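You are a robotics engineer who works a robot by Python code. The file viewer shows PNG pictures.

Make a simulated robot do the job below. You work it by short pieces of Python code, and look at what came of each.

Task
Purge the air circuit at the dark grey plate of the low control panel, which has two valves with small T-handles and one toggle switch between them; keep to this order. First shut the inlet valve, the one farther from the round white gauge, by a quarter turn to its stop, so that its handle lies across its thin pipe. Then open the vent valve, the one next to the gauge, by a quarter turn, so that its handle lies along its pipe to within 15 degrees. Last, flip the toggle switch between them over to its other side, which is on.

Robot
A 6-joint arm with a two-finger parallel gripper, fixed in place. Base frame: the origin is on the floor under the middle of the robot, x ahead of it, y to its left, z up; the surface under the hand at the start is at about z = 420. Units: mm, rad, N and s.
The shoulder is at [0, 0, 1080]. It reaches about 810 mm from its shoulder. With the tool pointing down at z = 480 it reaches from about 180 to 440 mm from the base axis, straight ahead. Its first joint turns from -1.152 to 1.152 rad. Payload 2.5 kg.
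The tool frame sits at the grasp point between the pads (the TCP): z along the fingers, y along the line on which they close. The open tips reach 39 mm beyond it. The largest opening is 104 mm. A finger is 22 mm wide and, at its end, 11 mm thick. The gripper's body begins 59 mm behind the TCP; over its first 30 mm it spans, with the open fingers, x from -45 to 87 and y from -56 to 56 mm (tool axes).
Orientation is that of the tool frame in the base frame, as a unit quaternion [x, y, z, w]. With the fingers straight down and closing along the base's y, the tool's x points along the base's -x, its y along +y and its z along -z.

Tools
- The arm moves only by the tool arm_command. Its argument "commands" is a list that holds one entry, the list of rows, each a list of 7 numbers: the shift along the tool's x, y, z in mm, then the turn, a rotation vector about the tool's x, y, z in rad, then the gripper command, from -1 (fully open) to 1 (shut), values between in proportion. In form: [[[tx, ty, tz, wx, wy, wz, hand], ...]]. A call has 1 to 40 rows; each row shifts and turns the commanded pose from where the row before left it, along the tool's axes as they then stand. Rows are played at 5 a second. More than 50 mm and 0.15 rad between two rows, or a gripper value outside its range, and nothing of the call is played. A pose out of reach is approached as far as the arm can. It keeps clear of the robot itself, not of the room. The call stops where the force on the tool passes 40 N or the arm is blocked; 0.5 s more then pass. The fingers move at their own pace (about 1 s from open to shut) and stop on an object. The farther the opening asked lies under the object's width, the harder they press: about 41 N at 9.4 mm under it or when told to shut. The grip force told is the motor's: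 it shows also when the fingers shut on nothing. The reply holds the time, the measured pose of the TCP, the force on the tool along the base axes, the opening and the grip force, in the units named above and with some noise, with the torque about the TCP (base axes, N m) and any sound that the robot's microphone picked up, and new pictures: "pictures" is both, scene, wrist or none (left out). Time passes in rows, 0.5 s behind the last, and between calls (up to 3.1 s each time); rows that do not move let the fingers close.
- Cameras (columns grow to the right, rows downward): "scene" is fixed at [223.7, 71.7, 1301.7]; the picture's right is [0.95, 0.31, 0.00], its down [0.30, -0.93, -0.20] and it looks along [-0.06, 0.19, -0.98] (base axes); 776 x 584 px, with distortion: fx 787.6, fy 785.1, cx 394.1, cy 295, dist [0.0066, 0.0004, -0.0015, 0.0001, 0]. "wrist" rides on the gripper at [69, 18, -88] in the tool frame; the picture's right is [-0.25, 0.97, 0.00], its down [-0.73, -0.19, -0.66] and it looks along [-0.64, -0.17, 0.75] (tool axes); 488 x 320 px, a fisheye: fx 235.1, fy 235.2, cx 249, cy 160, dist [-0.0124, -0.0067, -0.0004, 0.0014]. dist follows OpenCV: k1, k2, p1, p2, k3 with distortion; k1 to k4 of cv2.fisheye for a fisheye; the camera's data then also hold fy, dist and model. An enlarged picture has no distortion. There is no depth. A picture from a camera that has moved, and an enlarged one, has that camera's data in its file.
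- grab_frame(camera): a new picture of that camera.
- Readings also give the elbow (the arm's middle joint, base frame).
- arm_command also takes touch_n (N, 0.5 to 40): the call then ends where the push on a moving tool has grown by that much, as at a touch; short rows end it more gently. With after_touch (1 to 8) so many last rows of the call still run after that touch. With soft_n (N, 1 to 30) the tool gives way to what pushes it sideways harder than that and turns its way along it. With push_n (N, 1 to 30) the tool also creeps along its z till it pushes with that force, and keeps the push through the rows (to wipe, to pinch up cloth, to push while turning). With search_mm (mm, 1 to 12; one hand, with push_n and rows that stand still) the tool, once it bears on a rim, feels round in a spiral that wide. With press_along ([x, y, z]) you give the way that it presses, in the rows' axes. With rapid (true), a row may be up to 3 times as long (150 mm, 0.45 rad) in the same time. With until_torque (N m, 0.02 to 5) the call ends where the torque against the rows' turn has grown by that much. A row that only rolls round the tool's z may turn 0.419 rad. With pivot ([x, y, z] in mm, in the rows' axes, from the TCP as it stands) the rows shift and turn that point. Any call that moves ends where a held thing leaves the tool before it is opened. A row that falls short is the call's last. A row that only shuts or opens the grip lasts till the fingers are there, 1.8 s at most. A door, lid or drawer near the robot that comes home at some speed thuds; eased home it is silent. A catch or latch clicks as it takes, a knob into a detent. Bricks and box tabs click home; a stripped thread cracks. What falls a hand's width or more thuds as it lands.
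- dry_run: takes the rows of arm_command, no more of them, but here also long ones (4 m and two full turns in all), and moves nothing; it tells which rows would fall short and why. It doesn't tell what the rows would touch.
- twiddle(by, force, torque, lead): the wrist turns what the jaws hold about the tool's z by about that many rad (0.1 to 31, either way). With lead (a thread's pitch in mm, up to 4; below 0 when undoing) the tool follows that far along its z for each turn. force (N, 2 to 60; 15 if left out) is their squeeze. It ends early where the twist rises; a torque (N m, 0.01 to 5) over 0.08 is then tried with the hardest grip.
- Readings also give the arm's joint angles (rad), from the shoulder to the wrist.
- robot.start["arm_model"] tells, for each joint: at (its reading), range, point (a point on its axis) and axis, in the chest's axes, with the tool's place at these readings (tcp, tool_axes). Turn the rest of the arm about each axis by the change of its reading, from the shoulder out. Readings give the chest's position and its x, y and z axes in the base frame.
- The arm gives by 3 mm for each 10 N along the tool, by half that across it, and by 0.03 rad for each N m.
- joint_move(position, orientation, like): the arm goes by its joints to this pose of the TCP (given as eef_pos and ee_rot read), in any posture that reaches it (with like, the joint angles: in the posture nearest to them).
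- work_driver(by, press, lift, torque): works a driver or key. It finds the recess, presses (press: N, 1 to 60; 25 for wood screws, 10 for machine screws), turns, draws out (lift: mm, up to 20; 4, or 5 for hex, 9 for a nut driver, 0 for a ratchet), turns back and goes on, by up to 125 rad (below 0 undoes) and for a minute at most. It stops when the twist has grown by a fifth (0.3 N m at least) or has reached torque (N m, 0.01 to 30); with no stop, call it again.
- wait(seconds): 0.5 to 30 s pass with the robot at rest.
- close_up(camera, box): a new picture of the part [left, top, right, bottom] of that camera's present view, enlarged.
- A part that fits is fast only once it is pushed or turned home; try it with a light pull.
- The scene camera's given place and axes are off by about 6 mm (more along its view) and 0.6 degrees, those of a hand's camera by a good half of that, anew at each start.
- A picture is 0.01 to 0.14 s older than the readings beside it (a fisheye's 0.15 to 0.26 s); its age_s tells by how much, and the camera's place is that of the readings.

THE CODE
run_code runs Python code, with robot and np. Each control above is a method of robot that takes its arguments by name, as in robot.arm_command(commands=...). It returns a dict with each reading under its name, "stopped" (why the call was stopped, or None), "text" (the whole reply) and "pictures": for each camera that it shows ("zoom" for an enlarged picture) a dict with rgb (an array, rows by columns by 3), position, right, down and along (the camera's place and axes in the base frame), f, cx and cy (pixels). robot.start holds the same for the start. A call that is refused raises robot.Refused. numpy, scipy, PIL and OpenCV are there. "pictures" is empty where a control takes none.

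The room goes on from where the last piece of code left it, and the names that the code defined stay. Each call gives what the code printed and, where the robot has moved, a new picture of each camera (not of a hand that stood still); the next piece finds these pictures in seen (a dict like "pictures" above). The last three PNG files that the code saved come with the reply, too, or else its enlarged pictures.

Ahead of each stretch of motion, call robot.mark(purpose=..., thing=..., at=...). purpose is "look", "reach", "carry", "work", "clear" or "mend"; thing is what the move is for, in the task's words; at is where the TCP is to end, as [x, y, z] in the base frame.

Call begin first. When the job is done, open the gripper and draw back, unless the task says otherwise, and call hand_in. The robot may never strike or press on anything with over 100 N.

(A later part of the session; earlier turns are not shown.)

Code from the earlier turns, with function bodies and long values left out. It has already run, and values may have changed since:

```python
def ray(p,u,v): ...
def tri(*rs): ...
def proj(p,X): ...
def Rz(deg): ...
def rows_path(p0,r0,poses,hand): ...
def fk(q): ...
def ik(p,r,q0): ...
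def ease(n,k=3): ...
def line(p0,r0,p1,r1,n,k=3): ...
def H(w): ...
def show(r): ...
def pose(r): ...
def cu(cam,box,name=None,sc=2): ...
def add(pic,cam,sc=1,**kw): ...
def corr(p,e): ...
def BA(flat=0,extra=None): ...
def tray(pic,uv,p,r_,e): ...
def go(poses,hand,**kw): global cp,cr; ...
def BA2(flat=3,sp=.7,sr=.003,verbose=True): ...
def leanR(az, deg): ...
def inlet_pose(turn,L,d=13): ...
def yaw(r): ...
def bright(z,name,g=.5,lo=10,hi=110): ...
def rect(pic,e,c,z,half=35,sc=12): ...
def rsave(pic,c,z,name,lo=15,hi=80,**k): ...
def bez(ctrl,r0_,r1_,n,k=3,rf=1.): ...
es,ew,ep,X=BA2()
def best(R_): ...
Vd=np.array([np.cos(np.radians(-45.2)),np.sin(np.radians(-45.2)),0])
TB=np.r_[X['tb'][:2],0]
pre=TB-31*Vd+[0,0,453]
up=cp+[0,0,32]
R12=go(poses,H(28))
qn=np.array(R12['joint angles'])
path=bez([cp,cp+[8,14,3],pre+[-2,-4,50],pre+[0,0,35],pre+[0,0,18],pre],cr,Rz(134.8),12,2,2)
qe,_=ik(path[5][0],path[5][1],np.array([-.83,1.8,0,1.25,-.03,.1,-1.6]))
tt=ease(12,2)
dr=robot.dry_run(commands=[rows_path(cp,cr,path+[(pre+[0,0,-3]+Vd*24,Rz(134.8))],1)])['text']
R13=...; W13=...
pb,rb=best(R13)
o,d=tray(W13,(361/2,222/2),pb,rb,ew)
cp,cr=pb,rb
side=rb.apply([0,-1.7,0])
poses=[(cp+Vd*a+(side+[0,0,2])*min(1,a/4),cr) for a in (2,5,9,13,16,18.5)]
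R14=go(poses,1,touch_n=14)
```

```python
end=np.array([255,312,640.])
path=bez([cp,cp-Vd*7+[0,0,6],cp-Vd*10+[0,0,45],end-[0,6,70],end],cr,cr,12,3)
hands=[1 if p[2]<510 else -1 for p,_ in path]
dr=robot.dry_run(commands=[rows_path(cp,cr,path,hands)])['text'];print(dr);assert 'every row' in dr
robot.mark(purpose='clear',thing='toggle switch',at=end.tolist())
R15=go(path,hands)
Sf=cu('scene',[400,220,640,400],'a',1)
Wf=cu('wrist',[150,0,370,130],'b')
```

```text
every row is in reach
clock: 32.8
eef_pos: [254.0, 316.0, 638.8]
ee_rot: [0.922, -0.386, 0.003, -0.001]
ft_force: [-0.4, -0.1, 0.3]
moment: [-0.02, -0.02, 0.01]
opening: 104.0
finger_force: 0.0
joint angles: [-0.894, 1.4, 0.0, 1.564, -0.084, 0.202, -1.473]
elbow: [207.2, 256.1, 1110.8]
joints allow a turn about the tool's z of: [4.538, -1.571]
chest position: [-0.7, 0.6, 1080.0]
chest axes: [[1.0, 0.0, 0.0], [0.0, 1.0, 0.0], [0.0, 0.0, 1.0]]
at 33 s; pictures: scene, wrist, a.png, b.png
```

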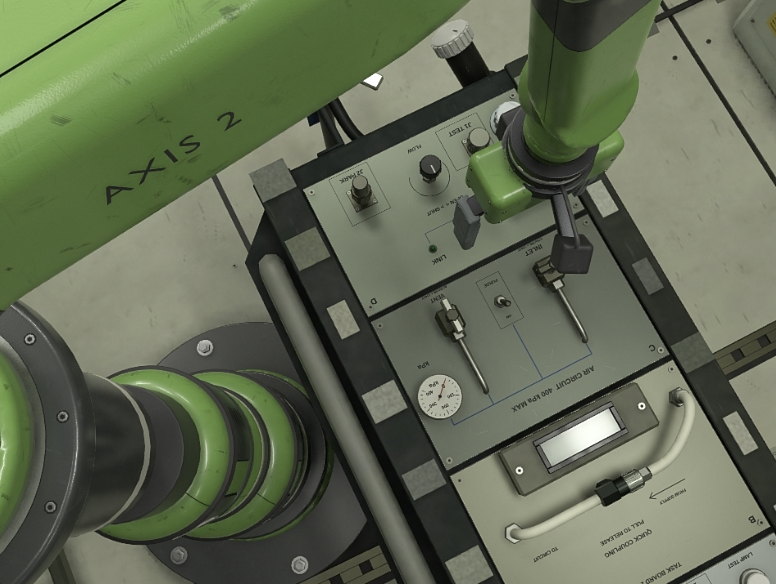

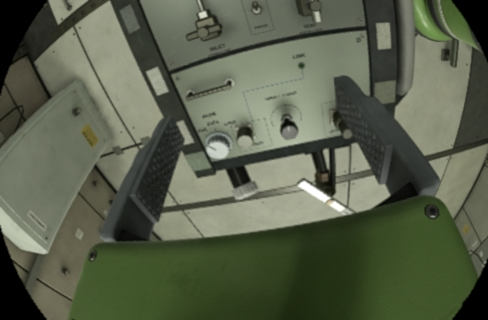

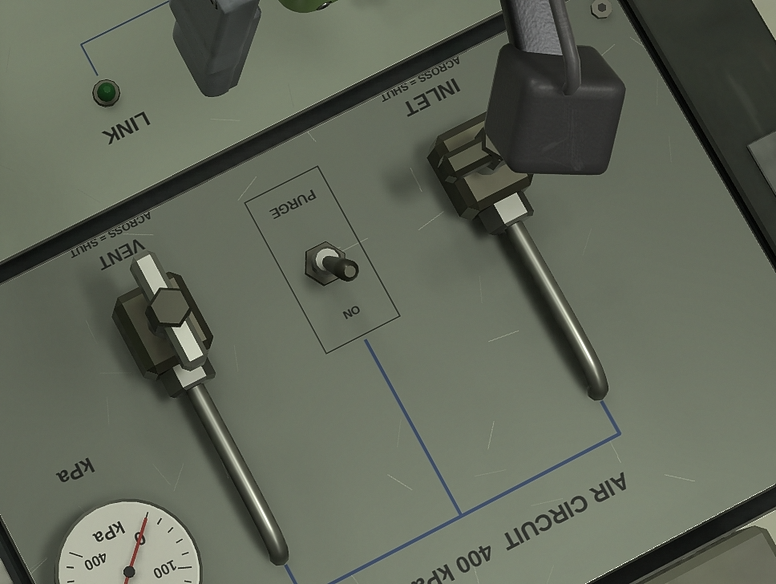

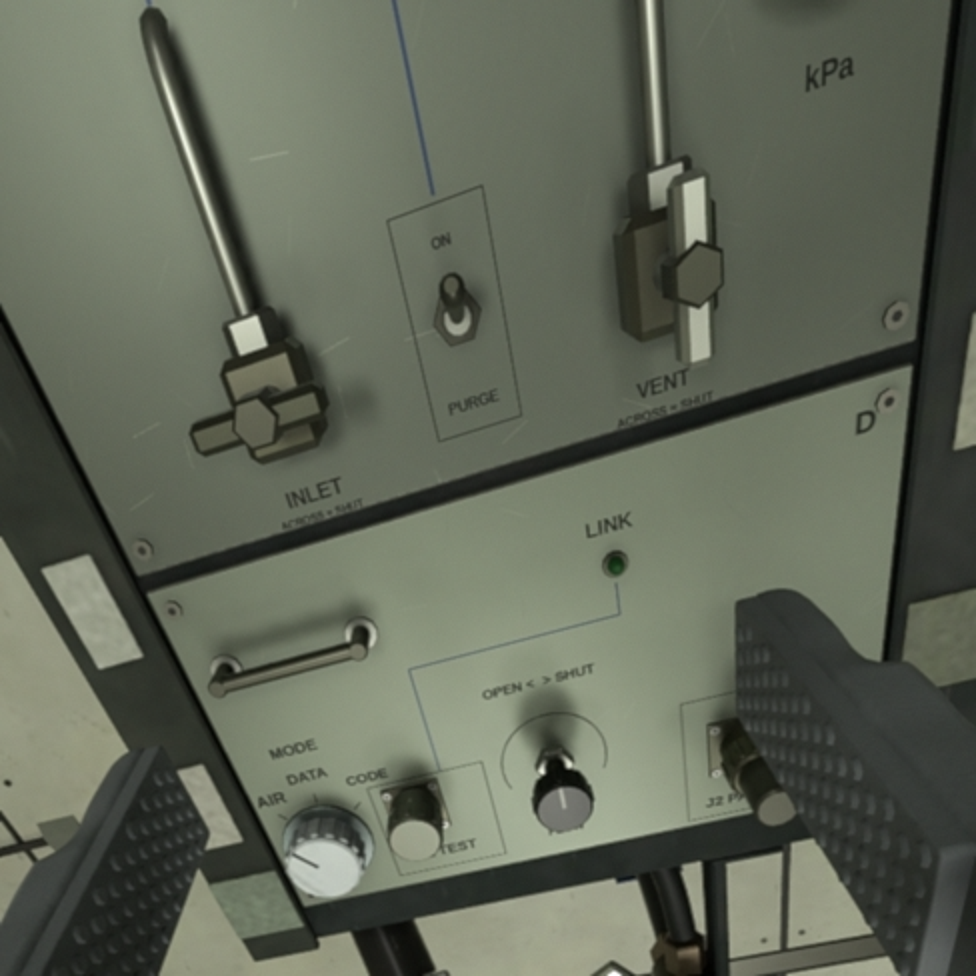

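```python
def onz(pic,e,uv,z):
    o,d=ray(corr(pic,e),*uv);return o+d*(z-o[2])/d[2]
def ang(pic,e,a,b,z,sc=1):
    v=onz(pic,e,np.array(b)/sc,z)-onz(pic,e,np.array(a)/sc,z);return np.degrees(np.arctan2(v[1],v[0]))
print('vent handle',ang(Sf,es,(143,258),(196,358),465),'pipe',ang(Sf,es,(197,388),(279,548),428))
print('inlet handle',ang(Wf,ew,(318,403),(197,441),465,2),'pipe',ang(Wf,ew,(246,313),(156,45),428,2),'plate edge',ang(Wf,ew,(912,343),(142,576),417,2))
T,e_=tri(ray(corr(Sf,es),349,270),ray(corr(Wf,ew),451/2,286/2));print('toggle tip toward ON',(T-X['tb'])@Vd,'was',(X['tog']-X['tb'])@Vd,T,e_)
```

```text
vent handle -44.84382765204728 pipe -45.58536427049804
inlet handle 44.43992379397158 pipe -45.18941849089939 plate edge 45.20508119706667
toggle tip toward ON 8.664573013634078 was -9.654391319911308 [282.165 262.078 446.737] [0.1, 0.1]
at 33 s; pictures: none, as the robot has not moved
```

Request:
hand_in()

```text
Handed in.
```

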